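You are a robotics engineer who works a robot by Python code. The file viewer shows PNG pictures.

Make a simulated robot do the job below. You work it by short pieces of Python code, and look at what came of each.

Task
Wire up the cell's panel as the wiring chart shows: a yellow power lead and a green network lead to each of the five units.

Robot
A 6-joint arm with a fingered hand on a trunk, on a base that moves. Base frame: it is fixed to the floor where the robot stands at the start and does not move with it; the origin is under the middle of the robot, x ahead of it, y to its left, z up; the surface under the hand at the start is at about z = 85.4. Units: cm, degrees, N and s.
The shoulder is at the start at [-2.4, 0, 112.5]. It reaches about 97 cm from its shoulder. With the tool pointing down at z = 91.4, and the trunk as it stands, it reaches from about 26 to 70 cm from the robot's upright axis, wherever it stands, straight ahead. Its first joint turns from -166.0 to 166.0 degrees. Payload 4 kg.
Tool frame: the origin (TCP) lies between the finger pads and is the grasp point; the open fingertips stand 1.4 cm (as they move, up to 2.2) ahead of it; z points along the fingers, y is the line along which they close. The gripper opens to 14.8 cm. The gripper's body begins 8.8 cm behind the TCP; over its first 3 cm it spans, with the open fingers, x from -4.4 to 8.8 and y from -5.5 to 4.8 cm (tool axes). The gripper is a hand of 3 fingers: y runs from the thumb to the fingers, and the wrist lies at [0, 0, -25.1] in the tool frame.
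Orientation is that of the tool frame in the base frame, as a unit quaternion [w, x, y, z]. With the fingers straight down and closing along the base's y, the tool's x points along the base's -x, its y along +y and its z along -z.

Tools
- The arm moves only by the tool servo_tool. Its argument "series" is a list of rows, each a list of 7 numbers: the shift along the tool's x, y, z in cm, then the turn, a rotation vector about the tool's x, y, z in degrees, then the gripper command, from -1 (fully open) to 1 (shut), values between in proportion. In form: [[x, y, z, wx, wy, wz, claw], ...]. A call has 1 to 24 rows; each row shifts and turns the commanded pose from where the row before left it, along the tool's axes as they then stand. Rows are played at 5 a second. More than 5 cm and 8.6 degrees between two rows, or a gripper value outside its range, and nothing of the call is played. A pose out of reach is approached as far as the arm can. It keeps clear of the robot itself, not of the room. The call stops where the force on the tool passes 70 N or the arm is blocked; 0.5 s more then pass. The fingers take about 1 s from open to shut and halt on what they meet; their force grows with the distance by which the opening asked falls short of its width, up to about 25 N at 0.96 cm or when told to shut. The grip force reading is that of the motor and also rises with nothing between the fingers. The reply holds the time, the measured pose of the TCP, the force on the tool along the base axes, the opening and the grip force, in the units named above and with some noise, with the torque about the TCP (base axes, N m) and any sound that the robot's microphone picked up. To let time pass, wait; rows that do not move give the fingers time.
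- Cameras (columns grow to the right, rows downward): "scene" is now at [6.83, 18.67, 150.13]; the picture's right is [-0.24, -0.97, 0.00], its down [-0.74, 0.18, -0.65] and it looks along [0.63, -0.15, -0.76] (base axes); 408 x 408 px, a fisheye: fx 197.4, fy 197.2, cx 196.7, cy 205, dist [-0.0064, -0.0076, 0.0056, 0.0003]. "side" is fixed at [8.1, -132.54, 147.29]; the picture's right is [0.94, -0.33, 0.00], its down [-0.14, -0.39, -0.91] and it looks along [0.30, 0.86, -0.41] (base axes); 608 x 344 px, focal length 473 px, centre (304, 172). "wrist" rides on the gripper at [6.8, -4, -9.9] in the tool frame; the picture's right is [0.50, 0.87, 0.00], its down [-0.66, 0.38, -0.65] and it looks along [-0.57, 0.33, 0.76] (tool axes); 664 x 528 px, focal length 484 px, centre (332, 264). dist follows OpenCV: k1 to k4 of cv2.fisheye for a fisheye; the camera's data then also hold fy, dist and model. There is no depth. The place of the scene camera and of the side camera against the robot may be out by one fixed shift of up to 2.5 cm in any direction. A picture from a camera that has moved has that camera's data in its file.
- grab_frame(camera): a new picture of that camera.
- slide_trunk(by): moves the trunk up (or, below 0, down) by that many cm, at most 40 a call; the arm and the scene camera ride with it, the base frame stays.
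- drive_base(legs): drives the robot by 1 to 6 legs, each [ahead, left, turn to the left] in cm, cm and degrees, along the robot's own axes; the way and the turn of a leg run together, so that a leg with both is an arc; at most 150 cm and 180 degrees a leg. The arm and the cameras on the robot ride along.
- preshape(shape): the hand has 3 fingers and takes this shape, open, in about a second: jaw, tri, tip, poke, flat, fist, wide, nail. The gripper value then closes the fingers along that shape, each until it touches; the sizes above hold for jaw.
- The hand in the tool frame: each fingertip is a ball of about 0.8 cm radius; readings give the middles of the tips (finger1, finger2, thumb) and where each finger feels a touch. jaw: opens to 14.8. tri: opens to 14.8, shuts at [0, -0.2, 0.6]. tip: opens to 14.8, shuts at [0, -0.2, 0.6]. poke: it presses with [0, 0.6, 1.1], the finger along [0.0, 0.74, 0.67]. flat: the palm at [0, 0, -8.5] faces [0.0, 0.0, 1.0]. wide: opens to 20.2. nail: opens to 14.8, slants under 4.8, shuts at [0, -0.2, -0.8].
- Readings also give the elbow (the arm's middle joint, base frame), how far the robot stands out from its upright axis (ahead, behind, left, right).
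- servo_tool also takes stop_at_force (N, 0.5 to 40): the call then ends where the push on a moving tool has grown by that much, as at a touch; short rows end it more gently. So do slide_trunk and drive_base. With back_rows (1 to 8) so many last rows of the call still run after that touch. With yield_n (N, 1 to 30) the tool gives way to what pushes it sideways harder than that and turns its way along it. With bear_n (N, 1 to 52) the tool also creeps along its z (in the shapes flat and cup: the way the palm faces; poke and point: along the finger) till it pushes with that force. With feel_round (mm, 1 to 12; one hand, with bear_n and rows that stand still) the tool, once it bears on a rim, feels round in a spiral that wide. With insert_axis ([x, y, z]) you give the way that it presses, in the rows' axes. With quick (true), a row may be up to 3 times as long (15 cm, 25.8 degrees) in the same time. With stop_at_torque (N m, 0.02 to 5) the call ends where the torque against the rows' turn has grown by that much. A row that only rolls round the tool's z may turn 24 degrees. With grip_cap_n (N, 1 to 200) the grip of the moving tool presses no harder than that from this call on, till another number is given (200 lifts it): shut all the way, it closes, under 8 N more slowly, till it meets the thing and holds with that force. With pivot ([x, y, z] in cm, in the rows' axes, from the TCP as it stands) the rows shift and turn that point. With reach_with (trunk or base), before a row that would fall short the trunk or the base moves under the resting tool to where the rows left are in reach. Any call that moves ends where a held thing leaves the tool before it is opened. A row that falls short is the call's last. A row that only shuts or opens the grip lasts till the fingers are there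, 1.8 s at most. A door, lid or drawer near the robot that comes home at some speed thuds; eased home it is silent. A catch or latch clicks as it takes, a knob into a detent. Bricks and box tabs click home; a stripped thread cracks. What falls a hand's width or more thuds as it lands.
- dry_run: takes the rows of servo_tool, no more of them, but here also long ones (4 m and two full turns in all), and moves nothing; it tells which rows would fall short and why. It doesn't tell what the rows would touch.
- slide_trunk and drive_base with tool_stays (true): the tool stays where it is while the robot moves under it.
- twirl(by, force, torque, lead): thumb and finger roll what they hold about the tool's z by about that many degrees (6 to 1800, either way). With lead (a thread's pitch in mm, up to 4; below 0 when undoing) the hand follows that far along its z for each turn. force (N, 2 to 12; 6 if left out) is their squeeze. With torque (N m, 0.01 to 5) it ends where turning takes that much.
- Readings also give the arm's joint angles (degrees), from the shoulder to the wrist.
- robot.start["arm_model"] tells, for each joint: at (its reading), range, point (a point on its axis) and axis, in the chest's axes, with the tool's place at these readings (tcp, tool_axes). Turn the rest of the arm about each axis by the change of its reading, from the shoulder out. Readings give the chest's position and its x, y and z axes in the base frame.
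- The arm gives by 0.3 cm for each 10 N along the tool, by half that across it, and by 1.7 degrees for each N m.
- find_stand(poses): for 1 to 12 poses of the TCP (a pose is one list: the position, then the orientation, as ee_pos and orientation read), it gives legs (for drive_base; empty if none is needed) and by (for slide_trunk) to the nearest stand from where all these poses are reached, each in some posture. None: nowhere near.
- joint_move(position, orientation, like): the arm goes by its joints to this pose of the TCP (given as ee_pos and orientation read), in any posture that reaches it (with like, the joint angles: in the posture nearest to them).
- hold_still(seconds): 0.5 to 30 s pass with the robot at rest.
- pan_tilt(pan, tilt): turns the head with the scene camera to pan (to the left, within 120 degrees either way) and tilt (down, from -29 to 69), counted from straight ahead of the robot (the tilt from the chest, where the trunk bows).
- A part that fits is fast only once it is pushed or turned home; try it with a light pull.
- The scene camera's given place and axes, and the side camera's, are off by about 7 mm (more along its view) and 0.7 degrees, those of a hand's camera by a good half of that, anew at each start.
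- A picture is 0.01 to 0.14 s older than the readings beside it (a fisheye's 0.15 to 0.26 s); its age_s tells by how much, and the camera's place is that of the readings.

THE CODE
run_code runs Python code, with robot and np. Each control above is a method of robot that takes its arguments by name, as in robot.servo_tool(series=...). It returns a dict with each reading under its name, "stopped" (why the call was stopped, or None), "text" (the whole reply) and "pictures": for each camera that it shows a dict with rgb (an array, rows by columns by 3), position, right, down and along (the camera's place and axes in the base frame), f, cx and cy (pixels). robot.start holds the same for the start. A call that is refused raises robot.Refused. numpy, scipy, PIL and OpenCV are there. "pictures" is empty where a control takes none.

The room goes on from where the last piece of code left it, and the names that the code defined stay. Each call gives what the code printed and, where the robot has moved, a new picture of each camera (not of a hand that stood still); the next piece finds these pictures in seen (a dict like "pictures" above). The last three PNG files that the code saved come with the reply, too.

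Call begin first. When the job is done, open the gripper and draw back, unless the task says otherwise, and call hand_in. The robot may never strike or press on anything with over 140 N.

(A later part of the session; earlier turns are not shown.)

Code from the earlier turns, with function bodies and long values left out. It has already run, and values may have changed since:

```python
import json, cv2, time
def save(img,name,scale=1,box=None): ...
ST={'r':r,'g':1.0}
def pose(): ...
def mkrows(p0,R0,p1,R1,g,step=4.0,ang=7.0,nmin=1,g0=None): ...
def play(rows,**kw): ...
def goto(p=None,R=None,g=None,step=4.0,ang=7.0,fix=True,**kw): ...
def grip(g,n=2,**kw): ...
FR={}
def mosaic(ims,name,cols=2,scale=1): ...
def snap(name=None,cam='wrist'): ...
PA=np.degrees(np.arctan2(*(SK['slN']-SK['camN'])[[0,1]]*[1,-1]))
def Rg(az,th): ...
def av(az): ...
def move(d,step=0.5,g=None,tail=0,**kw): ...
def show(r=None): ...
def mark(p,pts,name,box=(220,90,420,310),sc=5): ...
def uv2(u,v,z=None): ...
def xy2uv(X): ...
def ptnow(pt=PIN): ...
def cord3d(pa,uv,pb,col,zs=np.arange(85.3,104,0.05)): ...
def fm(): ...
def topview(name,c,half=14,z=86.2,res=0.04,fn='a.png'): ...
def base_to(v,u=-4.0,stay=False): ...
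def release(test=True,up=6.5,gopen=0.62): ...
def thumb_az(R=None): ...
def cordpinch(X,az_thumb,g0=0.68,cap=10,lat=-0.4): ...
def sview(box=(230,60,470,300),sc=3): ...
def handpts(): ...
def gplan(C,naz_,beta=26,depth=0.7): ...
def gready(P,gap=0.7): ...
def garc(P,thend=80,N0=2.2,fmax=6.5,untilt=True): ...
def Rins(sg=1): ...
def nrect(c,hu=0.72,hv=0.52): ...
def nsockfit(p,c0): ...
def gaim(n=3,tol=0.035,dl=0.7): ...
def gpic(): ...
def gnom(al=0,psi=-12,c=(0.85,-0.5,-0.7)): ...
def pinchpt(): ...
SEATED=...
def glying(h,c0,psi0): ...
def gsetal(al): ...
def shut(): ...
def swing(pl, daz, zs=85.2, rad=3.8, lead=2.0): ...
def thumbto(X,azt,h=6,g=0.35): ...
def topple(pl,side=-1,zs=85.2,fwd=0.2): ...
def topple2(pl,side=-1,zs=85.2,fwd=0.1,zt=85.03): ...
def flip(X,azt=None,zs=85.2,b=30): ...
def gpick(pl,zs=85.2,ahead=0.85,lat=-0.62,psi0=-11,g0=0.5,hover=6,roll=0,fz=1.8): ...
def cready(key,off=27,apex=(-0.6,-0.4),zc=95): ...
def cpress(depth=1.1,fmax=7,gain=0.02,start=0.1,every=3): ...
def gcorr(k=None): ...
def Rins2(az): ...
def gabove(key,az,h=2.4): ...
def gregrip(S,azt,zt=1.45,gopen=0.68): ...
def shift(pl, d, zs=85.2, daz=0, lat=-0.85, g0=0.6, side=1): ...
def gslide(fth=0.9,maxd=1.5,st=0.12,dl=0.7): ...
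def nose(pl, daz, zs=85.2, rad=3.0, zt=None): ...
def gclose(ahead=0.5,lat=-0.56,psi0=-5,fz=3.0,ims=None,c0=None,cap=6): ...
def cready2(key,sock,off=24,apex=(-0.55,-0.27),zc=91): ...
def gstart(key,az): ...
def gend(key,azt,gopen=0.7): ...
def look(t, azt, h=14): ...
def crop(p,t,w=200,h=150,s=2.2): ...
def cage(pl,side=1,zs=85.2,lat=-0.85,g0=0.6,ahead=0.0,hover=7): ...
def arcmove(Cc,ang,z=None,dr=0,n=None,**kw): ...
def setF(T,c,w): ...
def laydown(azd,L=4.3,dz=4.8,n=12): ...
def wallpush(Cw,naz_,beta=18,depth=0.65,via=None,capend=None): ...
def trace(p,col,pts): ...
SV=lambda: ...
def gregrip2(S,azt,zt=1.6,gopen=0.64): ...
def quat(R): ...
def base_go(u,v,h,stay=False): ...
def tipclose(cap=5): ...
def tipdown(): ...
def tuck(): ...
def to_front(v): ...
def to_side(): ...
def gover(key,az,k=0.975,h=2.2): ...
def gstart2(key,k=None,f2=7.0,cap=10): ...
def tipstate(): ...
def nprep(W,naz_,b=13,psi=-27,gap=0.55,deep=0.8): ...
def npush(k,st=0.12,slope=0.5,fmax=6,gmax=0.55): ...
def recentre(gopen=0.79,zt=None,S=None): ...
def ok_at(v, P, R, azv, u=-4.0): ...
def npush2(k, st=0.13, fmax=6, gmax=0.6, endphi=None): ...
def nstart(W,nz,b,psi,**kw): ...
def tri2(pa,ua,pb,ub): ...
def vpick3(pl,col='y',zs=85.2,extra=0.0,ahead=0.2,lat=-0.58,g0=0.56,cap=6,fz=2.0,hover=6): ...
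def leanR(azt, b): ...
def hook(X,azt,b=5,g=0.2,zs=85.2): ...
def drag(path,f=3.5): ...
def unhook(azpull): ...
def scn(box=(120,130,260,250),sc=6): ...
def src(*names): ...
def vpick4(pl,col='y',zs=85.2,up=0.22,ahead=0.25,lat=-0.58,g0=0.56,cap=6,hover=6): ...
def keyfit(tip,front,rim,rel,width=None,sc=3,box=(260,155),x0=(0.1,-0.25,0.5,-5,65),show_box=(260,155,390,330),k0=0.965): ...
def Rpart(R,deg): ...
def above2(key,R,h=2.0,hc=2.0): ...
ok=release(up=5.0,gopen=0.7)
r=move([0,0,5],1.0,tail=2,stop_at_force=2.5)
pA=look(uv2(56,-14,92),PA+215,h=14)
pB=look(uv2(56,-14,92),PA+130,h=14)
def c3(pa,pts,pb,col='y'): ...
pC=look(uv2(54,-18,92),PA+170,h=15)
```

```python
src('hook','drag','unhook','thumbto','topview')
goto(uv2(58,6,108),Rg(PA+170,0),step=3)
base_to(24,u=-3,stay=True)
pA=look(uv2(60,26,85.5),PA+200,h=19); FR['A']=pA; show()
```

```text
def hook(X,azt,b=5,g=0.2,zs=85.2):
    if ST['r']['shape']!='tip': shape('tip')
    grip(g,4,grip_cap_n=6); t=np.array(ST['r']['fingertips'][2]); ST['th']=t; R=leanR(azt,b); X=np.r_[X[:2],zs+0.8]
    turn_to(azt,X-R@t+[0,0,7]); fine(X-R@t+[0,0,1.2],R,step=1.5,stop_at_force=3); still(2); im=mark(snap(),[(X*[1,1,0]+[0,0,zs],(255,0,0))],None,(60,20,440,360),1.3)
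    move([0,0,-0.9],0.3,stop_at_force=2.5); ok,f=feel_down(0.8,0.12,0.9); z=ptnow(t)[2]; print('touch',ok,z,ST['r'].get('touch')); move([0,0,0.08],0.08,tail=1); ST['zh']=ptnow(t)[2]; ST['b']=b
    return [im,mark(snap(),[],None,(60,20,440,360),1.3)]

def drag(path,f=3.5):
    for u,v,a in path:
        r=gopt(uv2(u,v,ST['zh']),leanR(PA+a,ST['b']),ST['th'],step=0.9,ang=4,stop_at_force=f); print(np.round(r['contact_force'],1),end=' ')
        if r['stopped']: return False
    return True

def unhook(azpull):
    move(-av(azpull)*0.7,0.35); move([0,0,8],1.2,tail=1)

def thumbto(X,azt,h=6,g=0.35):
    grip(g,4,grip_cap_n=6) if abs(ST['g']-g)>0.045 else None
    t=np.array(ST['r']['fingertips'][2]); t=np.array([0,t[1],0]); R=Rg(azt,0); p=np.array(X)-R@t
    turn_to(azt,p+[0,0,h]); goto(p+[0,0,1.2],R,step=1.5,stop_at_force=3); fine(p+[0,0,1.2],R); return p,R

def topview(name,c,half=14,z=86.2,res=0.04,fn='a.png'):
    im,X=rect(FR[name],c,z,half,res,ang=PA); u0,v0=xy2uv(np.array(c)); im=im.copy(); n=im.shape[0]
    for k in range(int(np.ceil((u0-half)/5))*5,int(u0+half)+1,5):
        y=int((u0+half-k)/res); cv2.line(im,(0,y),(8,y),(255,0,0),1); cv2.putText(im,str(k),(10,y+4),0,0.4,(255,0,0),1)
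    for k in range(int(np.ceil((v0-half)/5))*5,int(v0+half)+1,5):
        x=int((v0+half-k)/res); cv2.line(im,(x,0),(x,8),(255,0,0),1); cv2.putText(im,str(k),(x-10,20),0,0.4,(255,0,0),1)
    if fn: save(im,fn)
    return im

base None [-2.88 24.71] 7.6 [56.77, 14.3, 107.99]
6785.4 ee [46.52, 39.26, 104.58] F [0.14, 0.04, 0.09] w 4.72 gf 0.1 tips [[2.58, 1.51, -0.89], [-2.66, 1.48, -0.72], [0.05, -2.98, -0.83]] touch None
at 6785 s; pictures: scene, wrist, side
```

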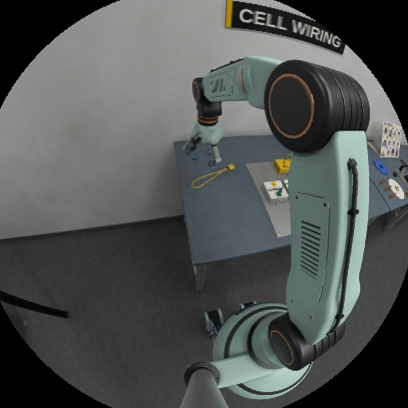

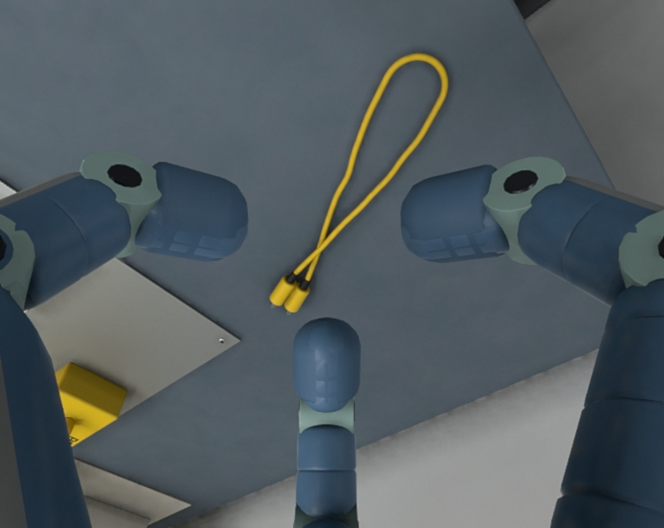

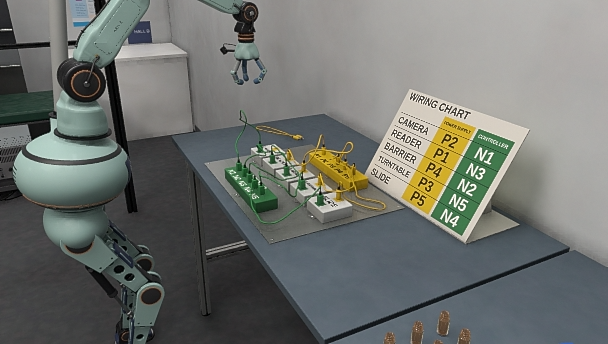

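```python
im=topview('A',uv2(59,26,85.4),half=15,z=85.45,res=0.03,fn=None)
z=cv2.resize(pA['rgb'][200:330,255:375],None,fx=6,fy=6,interpolation=cv2.INTER_CUBIC)
mosaic([im,z],'a.png',2); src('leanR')
```

```text
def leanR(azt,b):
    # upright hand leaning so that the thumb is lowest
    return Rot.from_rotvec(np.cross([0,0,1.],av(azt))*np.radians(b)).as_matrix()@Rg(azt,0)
at 6785 s; pictures: none, as the robot has not moved
```

View /tmp/a.png

```text
The path /tmp/a.png does not exist. Please provide a valid path.
```

```python
import os; print(os.getcwd()); save(im,'t1.png'); save(z,'t2.png')
```

```text
/workdir/runs/start0
at 6785 s; pictures: t1.png, t2.png
```

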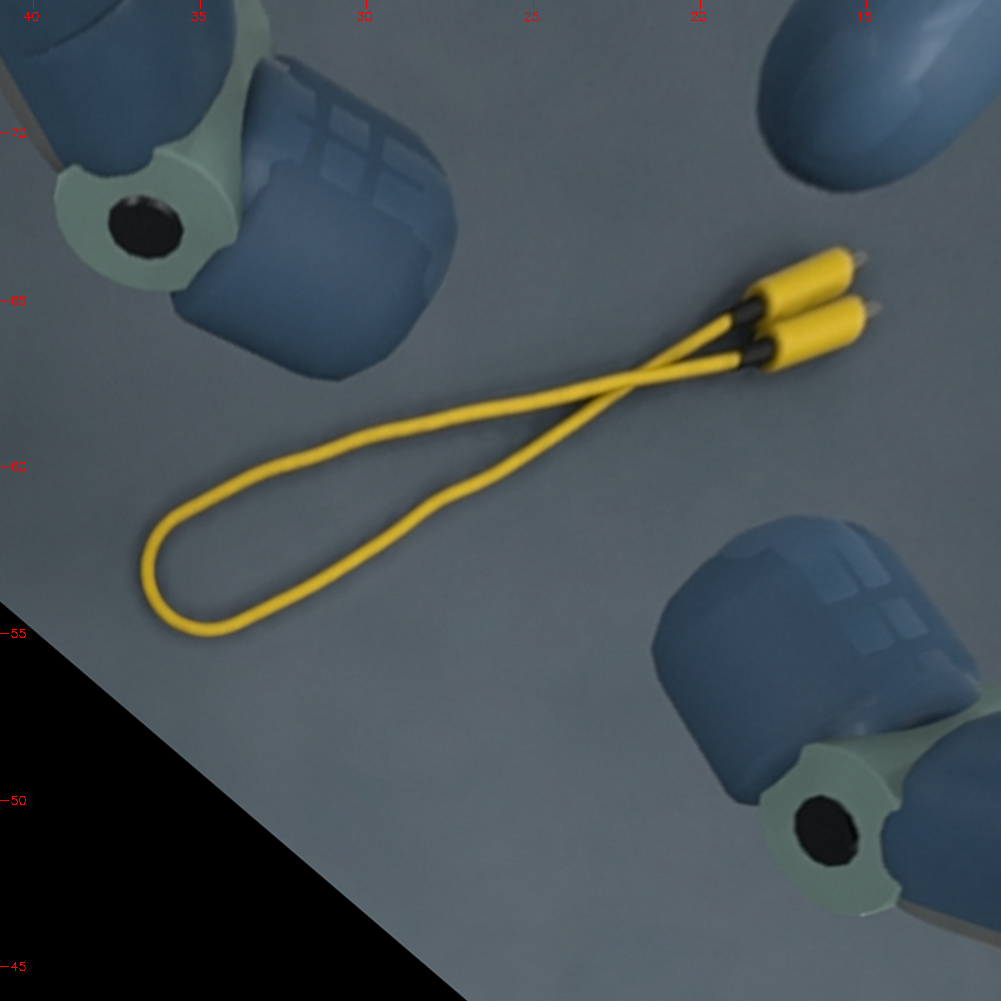

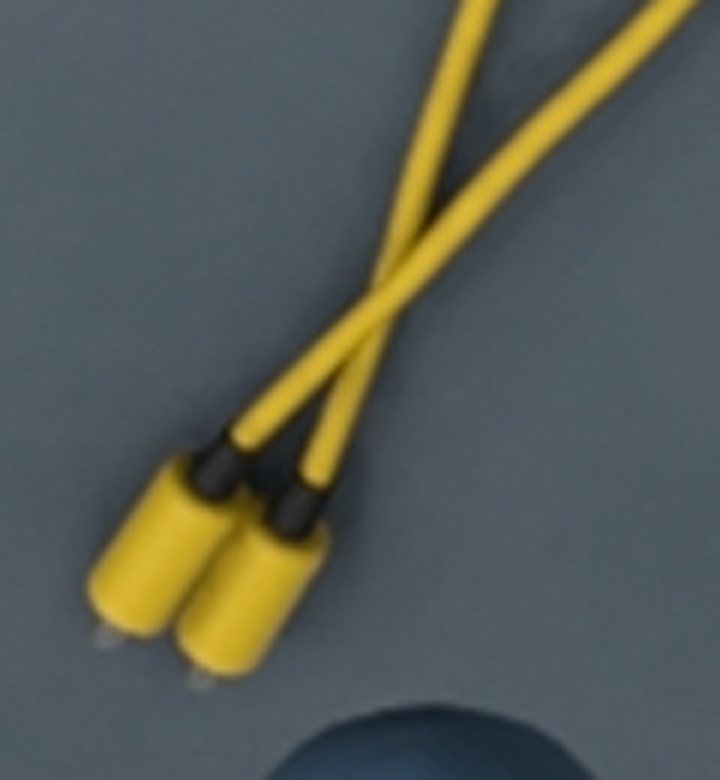

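```python
ims=hook(uv2(57.1,34.3),PA+125); mosaic(ims,'a.png',2); show()
```

```text
touch True 85.81259126843244 [None, None, [-0.09, -4.0, 1.48]]
6803.0 ee [54.54, 38.98, 86.81] F [-0.1, 0.2, 0.1] w 6.0 gf 0.1 tips [[3.25, 1.9, 0.59], [-3.34, 1.91, 0.58], [-0.02, -3.77, 0.42]] touch None
at 6803 s; pictures: scene, wrist, side, a.png
```

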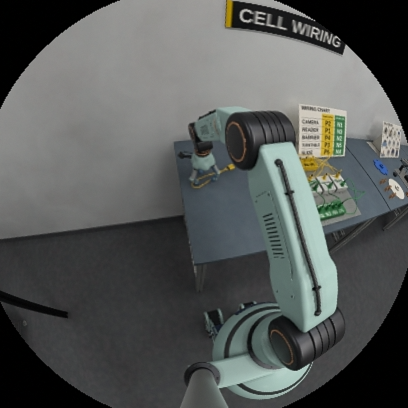

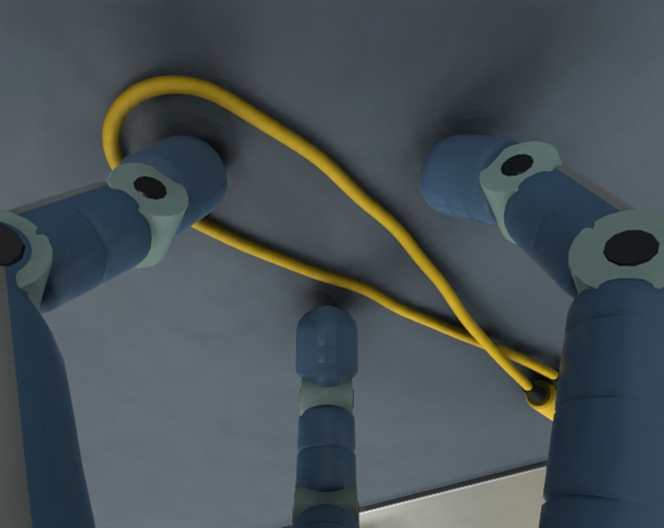

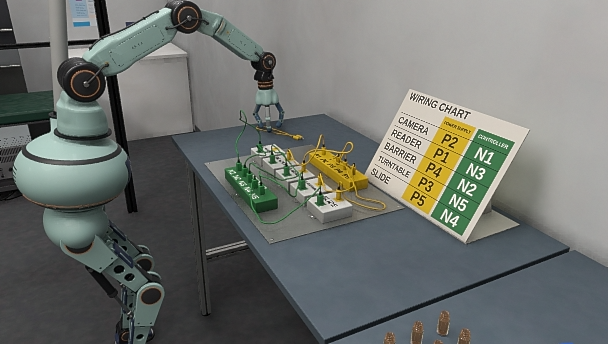

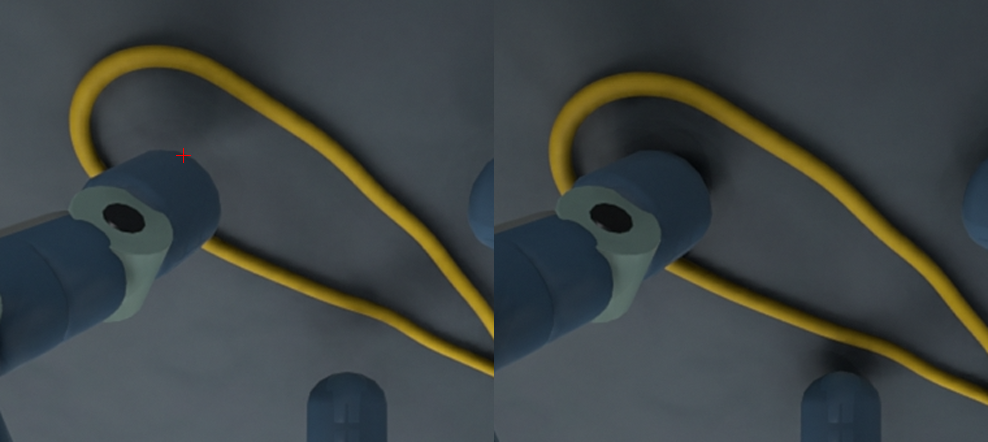

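```python
ok=drag([(54,36.3,122),(49,37.5,130),(42,37.5,143),(34,35.5,158)]); print(ok); show()
save(scn((140,120,300,270),5),'c.png')
```

```text
[-0.7 -0.6  1.1] STOPPED: stopped in row 3: the force on the tool changed by as much as was asked; the commanded pose now lies on the row's line, as far along as the tool got
[-1.2 -1.   1.7] False
6806.2 ee [49.85, 40.56, 87.06] F [-1.2, -1.0, 1.7] w 5.88 gf 0.1 tips [[3.25, 1.9, 0.59], [-3.34, 1.91, 0.58], [-0.01, -3.75, 0.58]] touch None
at 6806 s; pictures: scene, wrist, side, c.png
```

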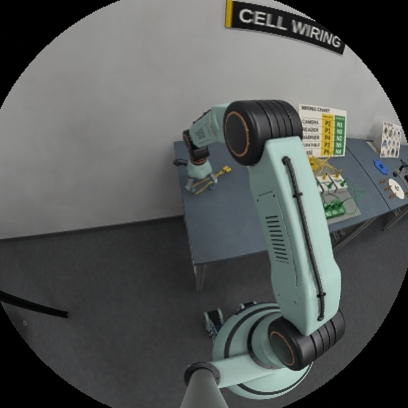

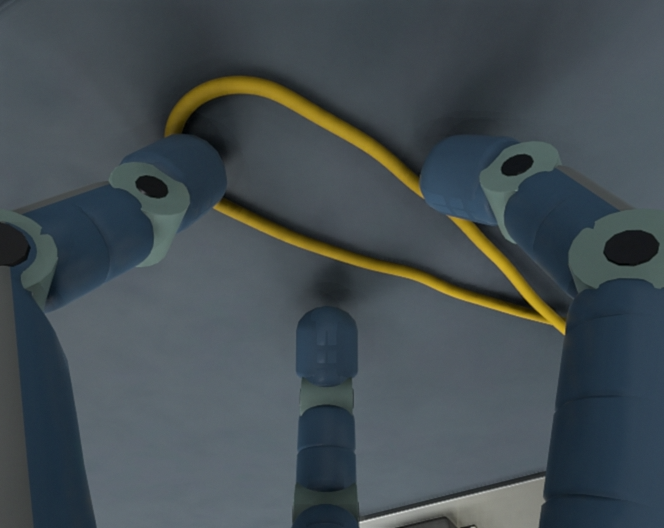

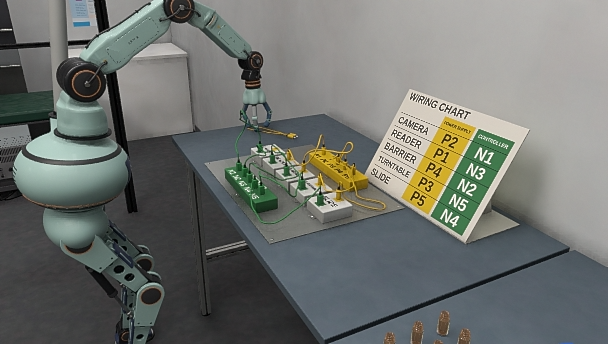

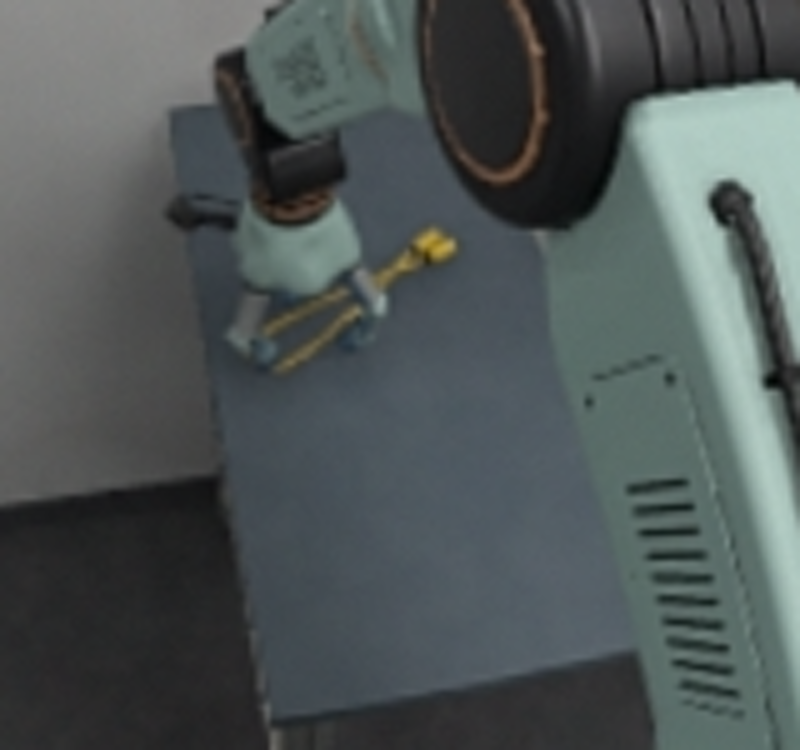

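```python
print(ptnow(ST['th']),ST['zh']); ST['zh']+=0.13
ok=drag([(49,37.5,130),(42,37.5,143),(34,35.5,158)],f=4.5); print(ok); show()
save(scn((140,120,300,270),5),'c.png')
```

```text
[47.33 43.26 86.13] 85.86577189919342
STOPPED: stopped in row 6: the force on the tool changed by as much as was asked; the commanded pose now lies on the row's line, as far along as the tool got
[ 1.  -1.2  1.6] False
6808.4 ee [46.77, 40.99, 87.09] F [1.0, -1.2, 1.6] w 6.06 gf 0.1 tips [[3.25, 1.9, 0.59], [-3.34, 1.91, 0.58], [-0.04, -3.98, 0.59]] touch None
at 6808 s; pictures: scene, wrist, side, c.png
```

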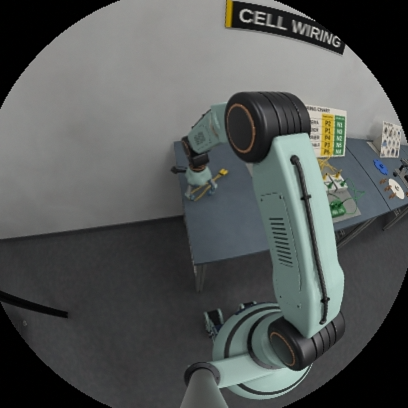

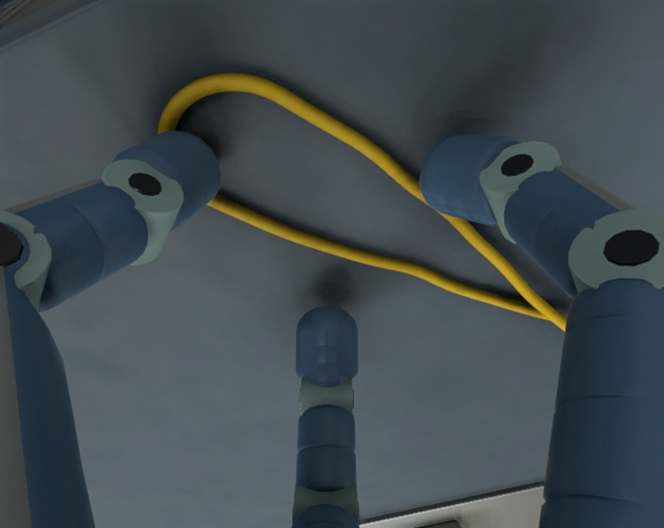

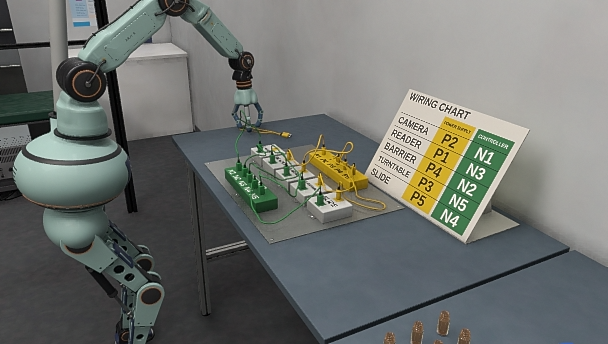

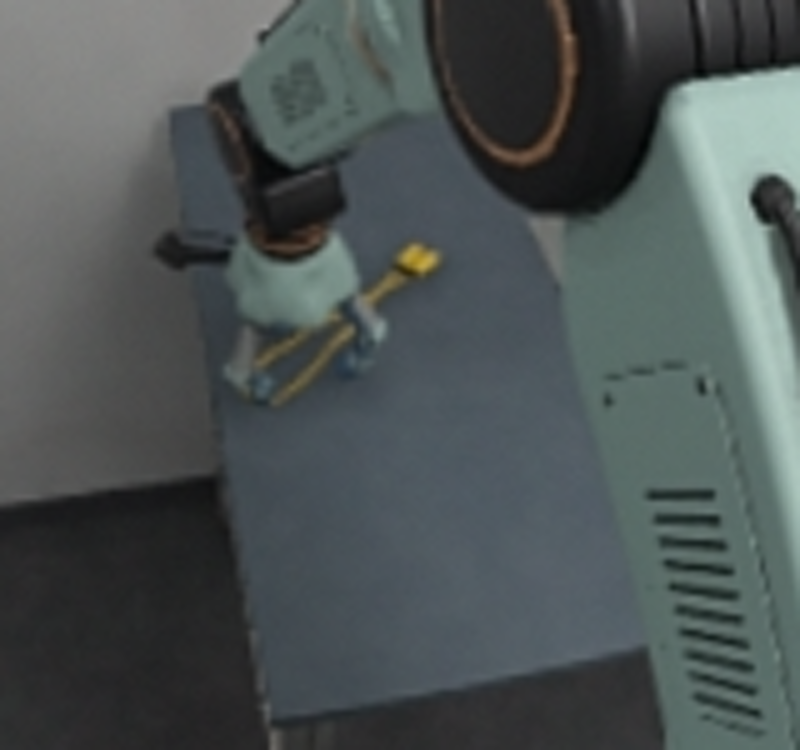

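```python
ST['zh']-=0.05
ok=drag([(42,37.5,143),(34,35.5,158)],f=7); print(ok); show()
save(scn((140,120,300,270),5),'c.png')
```

```text
STOPPED: stopped in row 10: the force on the tool changed by as much as was asked; the commanded pose now lies on the row's line, as far along as the tool got
[ 0.6 -2.6  3.8] False
6811.8 ee [40.54, 41.07, 87.03] F [0.6, -2.6, 3.8] w 5.96 gf 0.1 tips [[3.25, 1.9, 0.59], [-3.34, 1.91, 0.58], [-0.07, -4.0, 0.72]] touch None
at 6812 s; pictures: scene, wrist, side, c.png
```

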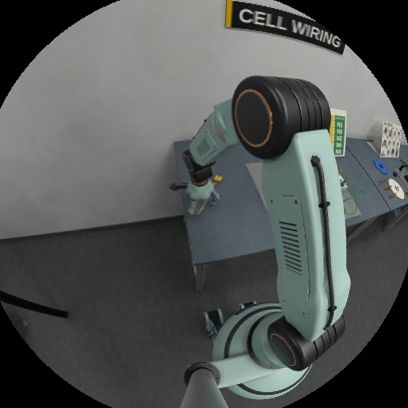

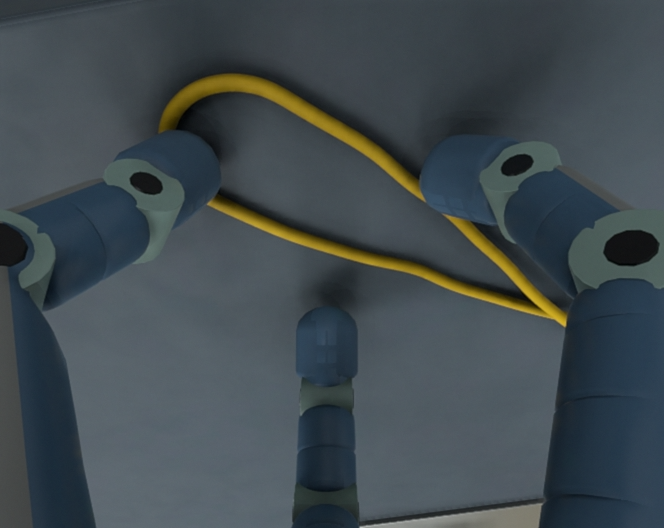

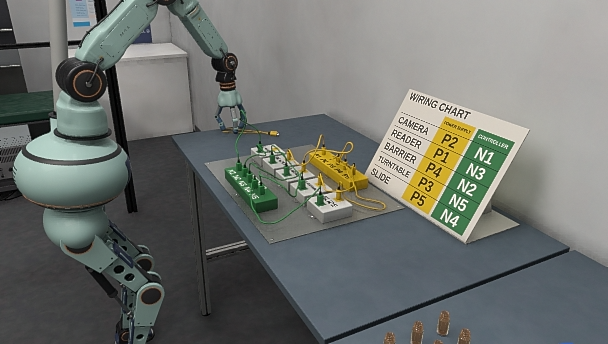

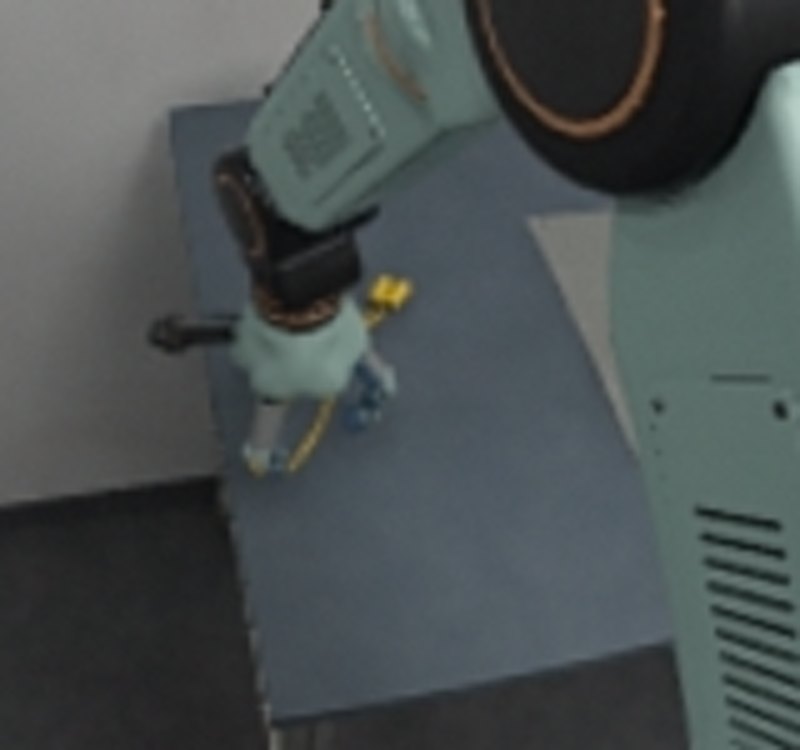

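```python
def drag2(path,st=1.6,fz=1.2):
    out=[]
    for u,v,a in path:
        X0=ptnow(ST['th']); a0=(thumb_az()-PA)%360; X1=uv2(u,v,0); k=max(1,int(np.ceil(np.linalg.norm((X1-X0)[:2])/st)))
        for i in range(1,k+1):
            X=X0+(X1-X0)*i/k; X[2]=ST['zh']; R=leanR(PA+a0+(a-a0)*i/k,ST['b']); p0,R0=pose()
            r=play(mkrows(p0,R0,X-R@ST['th'],R,ST['g'],0.6,3)+[[0,0,0,0,0,0,ST['g']]]*2); f=fm(); out.append('%.1f'%f[2])
            if np.linalg.norm(f)>9: print(' '.join(out)); return False
            ST['zh']+=float(np.clip((f[2]-fz)*0.025,-0.03,0.08)); ST['zh']=float(np.clip(ST['zh'],85.85,86.2))
    print(' '.join(out),ST['zh']); return True
move(-av(PA+143)*0.6,0.3,tail=2); print(fm(),ptnow(ST['th'])); ST['zh']=86.0
ok=drag2([(38,36.8,150),(33,34.5,162)]); print(ok); show()
save(scn((140,120,300,270),5),'c.png')
```

```text
[-1.47  0.89  2.98] [37.72 42.84 86.06]
3.2 2.3 1.6 -0.4 1.8 0.3 1.9 0.5 86.05125
True
6822.2 ee [31.8, 37.99, 87.13] F [0.26, 0.21, 0.5] w 5.99 gf 0.1 tips [[3.25, 1.9, 0.59], [-3.34, 1.91, 0.58], [0.06, -3.8, 0.56]] touch None
at 6822 s; pictures: scene, wrist, side, c.png
```

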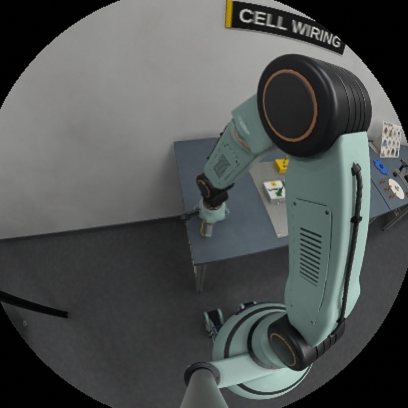

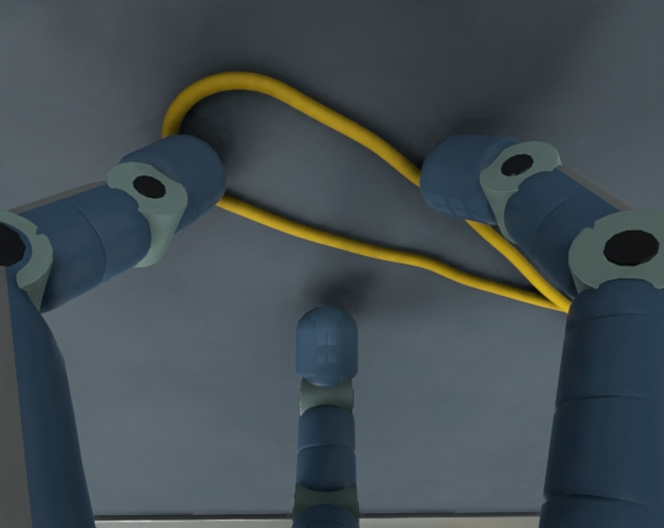

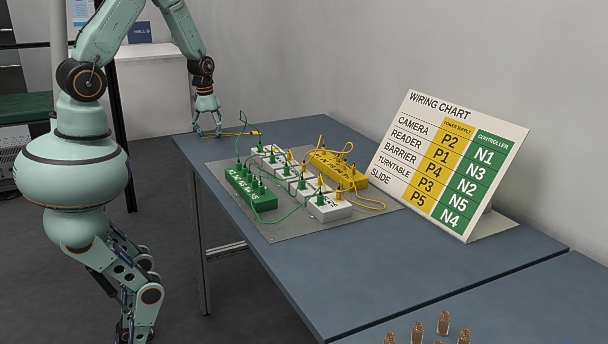

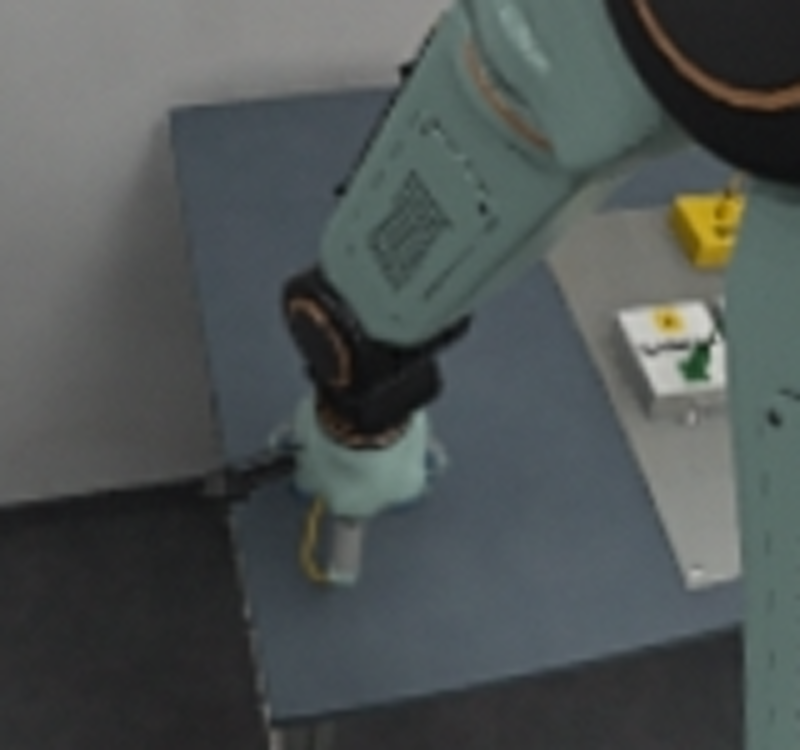

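```python
ok=drag2([(30.3,29.5,176),(29.8,23.5,191),(31.8,18,207),(35.5,13.8,223),(39.5,11.8,236)]); print(ok); show()
save(scn((140,120,300,270),5),'c.png')
```

```text
3.4 0.3 0.7 -0.1 2.3 2.4 -0.3 0.0 0.7 3.5 1.7 0.1 0.4 4.2 5.2 3.9 2.0 0.2 0.0 86.14525
True
6843.0 ee [39.22, 20.3, 87.26] F [-0.24, -0.11, 0.03] w 5.98 gf 0.0 tips [[3.25, 1.9, 0.59], [-3.34, 1.91, 0.58], [0.03, -3.73, 0.46]] touch None
at 6843 s; pictures: scene, wrist, side, c.png
```

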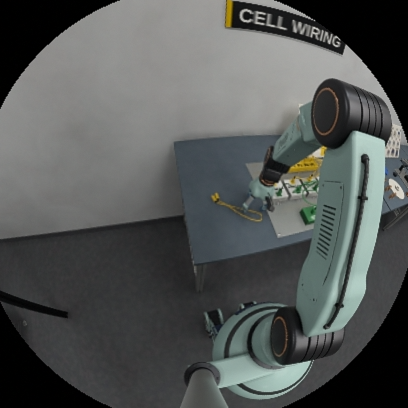

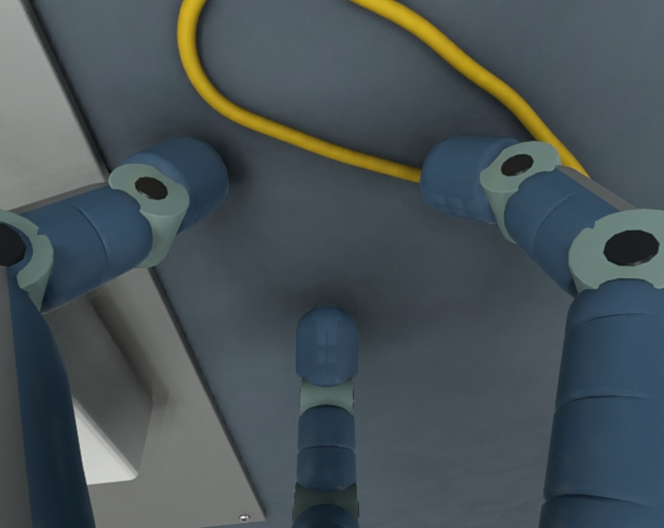

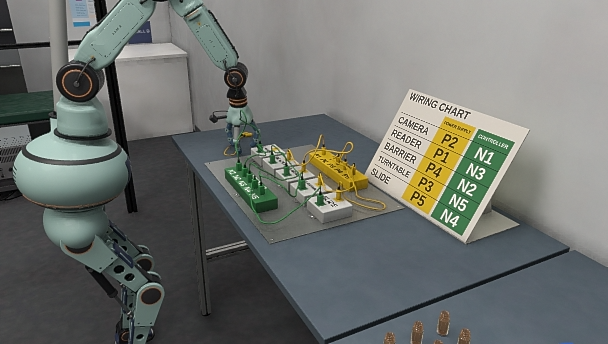

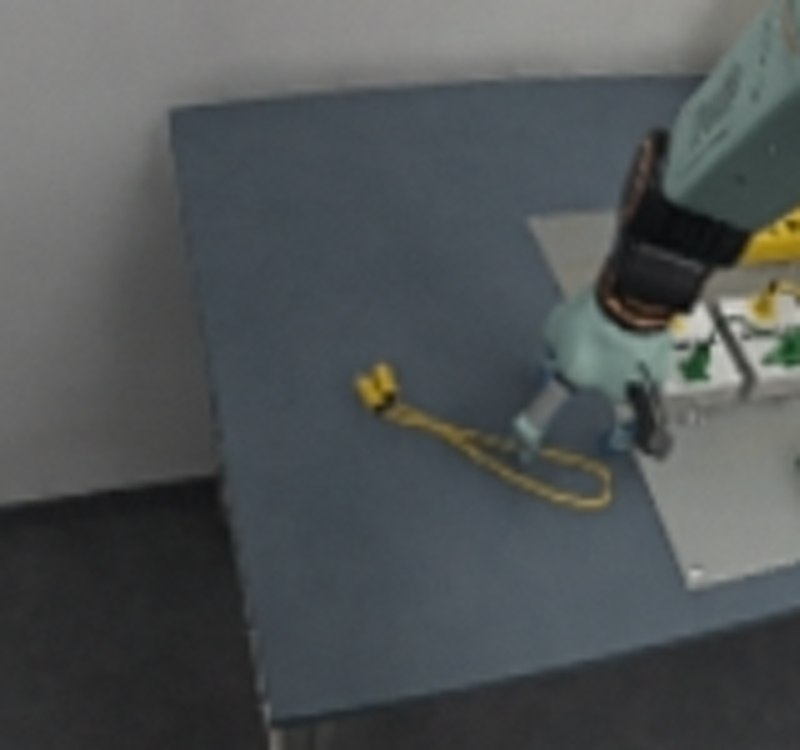

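```python
move([0,0,8],1.2,tail=1); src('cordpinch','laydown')
pA=look(uv2(43,24,85.5),PA+150,h=13); FR['A']=pA
im=topview('A',uv2(42,22,85.4),half=13,z=85.45,res=0.03,fn='t1.png')
```

```text
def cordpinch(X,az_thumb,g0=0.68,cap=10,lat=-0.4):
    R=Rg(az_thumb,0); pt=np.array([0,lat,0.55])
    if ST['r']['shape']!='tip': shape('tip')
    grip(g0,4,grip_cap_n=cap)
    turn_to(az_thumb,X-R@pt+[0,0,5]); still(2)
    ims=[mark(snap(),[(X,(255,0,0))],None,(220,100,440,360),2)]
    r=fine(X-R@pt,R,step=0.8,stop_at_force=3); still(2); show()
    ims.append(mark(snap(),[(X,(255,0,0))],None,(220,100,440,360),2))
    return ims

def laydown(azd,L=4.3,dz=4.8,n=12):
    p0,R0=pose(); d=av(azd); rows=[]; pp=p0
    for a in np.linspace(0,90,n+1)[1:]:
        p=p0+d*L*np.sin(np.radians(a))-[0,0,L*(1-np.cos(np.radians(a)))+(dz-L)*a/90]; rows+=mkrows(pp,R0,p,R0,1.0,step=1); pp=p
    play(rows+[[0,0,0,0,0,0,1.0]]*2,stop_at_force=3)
at 6848 s; pictures: scene, wrist, side, t1.png
```

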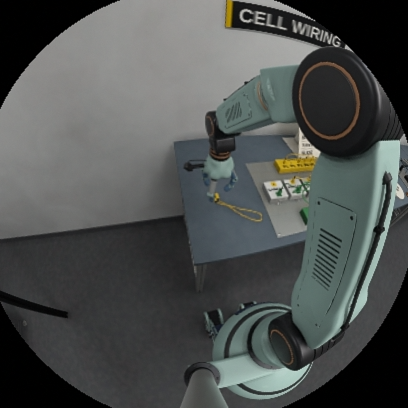

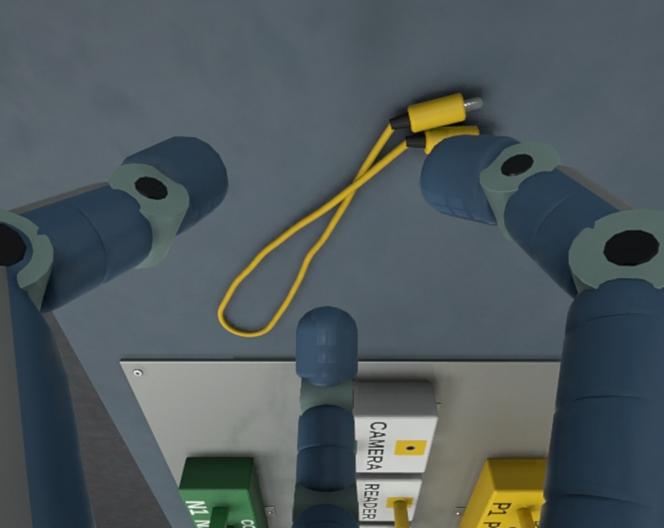

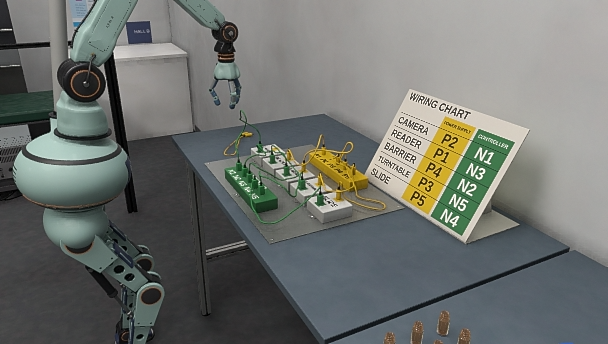

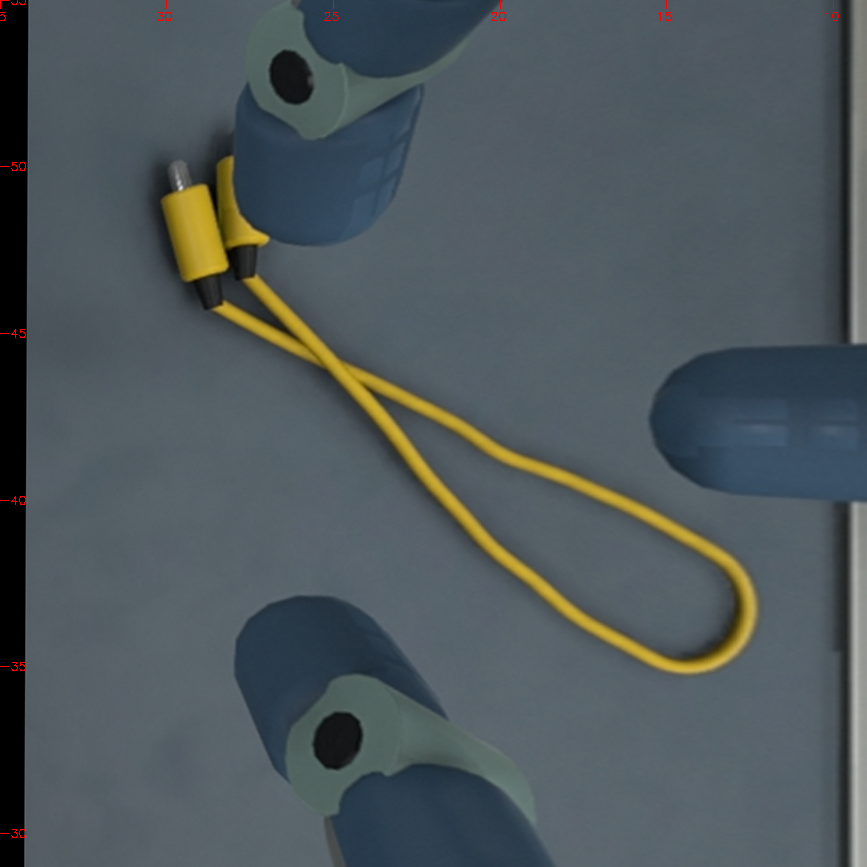

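```python
X=uv2(37.5,19.15,85.5)
ims=cordpinch(X,PA+130,g0=0.68,cap=8); mosaic(ims,'a.png',2)
```

```text
STOPPED: stopped in row 7: the force on the tool changed by as much as was asked; the commanded pose now lies on the row's line, as far along as the tool got
6855.8 ee [35.07, 23.76, 86.45] F [-0.17, 0.49, 2.0] w 2.36 gf 0.2 tips [[1.71, 0.99, 0.65], [-1.65, 0.96, 0.58], [-0.04, -1.94, 0.65]] touch [None, None, [-0.1, -2.13, 1.52]]
at 6856 s; pictures: scene, wrist, side, a.png
```

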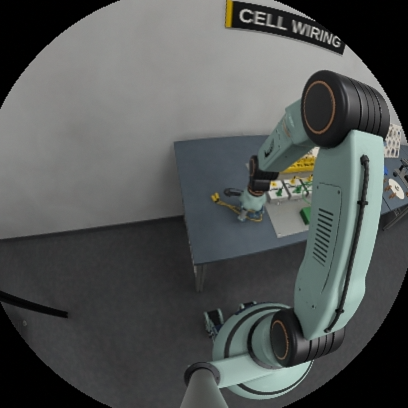

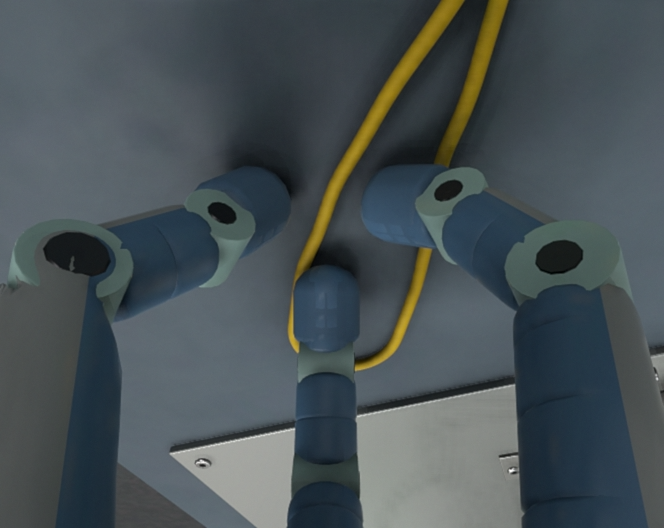

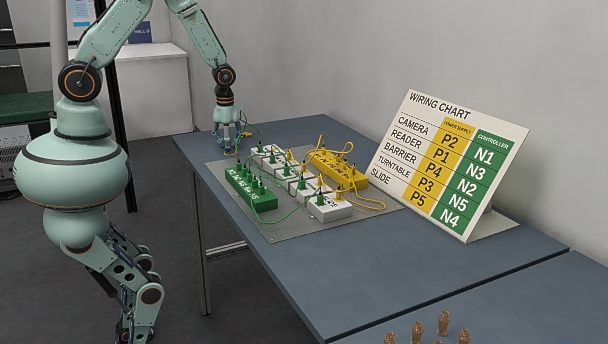

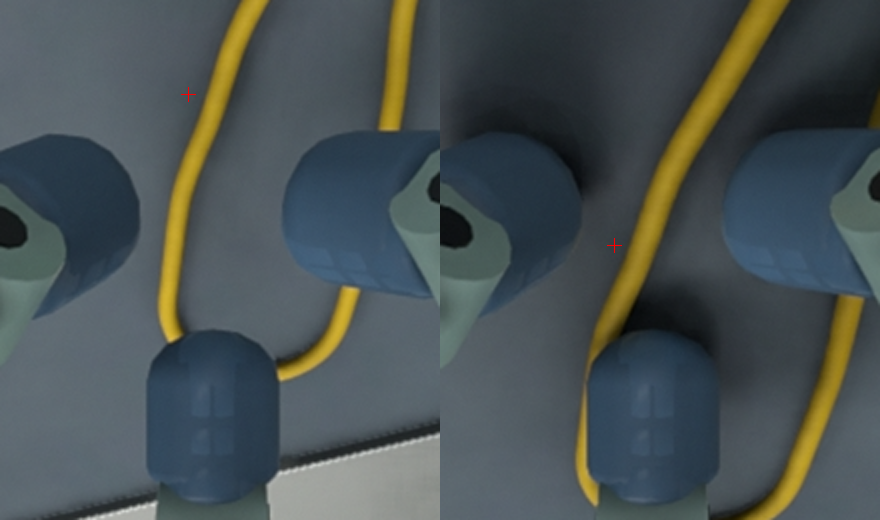

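```python
grip(1.0,6,grip_cap_n=8); show(); ims=[mark(snap(),[],None,(200,60,460,360),2)]
move([0,0,1.5],0.3,tail=2); show(); ims.append(mark(snap(),[],None,(200,60,460,360),2)); mosaic(ims,'a.png',2)
```

```text
6858.0 ee [35.04, 23.64, 86.74] F [-0.75, -0.33, 4.48] w 0.0 gf 8.1 tips [[0.48, 0.42, 0.69], [-0.46, 0.27, 0.7], [0.0, -0.22, 0.7]] touch None
6859.9 ee [34.85, 23.63, 87.93] F [-0.19, 0.35, -0.07] w 0.0 gf 7.9 tips [[0.49, 0.3, 0.67], [-0.46, 0.27, 0.7], [0.0, -0.46, 0.61]] touch None
at 6860 s; pictures: scene, wrist, side, a.png
```

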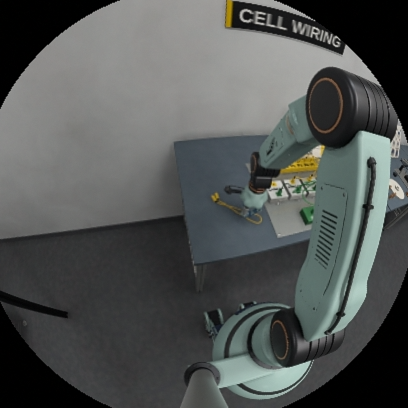

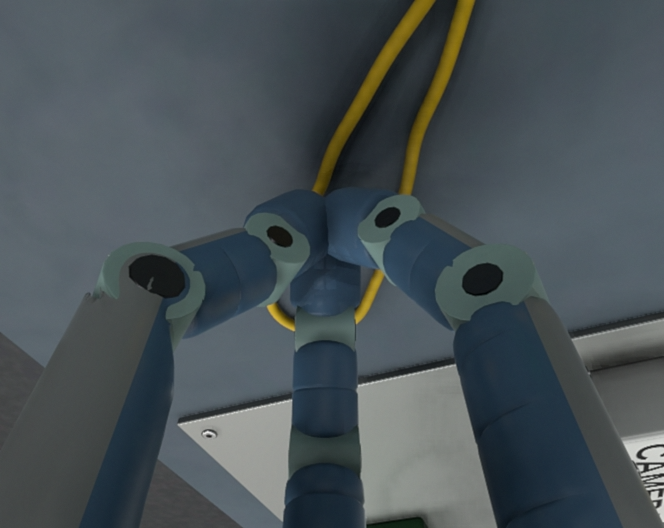

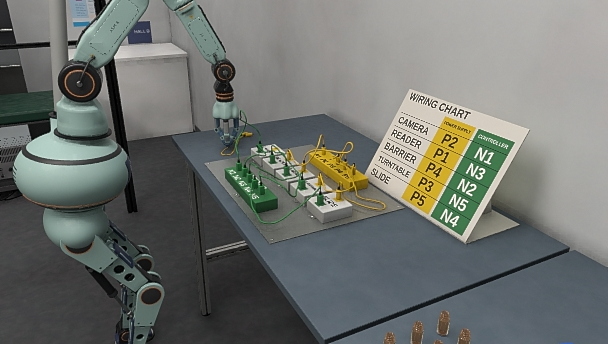

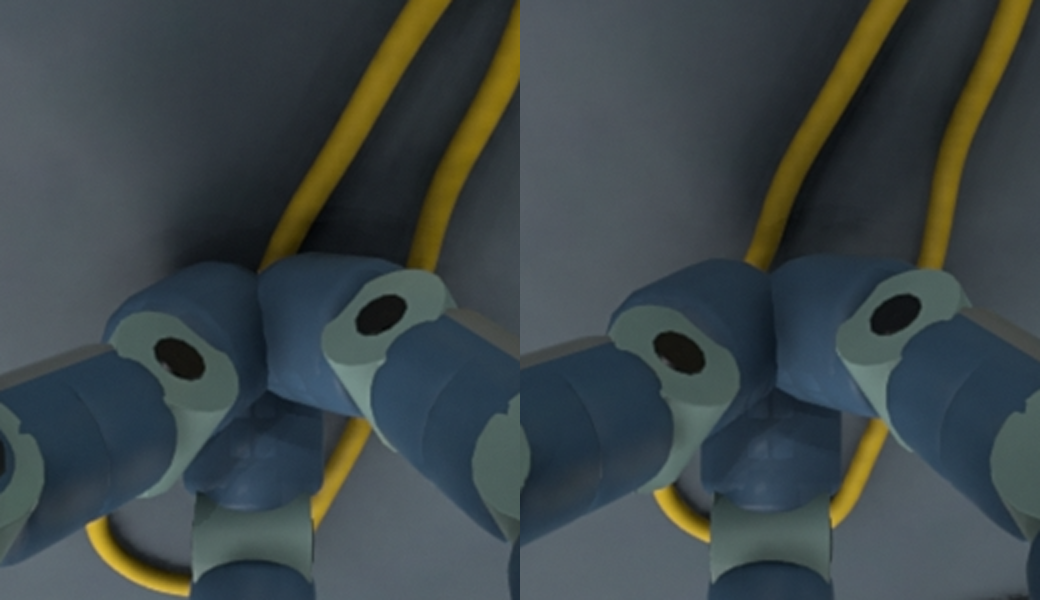

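```python
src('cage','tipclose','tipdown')
move([0,0,5],1.2); grip(0.2,4,grip_cap_n=6)
pA=look(uv2(51,31,85.5),PA+195,h=9); FR['A']=pA
im=topview('A',uv2(48,28,85.4),half=7,z=85.87,res=0.02,fn='t1.png')
```

```text
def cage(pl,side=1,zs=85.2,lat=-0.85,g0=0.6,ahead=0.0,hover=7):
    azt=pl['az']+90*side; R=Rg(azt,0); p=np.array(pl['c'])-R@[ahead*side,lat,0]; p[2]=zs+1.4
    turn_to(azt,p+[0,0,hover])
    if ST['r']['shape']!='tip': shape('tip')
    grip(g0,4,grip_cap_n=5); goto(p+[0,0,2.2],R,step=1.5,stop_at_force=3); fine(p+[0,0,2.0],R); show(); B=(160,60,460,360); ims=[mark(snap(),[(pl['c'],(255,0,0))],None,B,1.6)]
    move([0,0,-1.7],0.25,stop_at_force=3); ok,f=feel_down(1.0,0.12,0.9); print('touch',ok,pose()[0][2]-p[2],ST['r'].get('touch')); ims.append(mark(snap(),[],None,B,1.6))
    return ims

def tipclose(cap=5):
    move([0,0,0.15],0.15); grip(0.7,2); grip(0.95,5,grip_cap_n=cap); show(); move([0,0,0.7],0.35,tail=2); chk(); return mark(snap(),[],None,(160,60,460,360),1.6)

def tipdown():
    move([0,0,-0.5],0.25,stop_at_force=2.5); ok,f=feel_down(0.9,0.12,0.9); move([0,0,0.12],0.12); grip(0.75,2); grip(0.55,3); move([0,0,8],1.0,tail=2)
at 6868 s; pictures: scene, wrist, side, t1.png
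```

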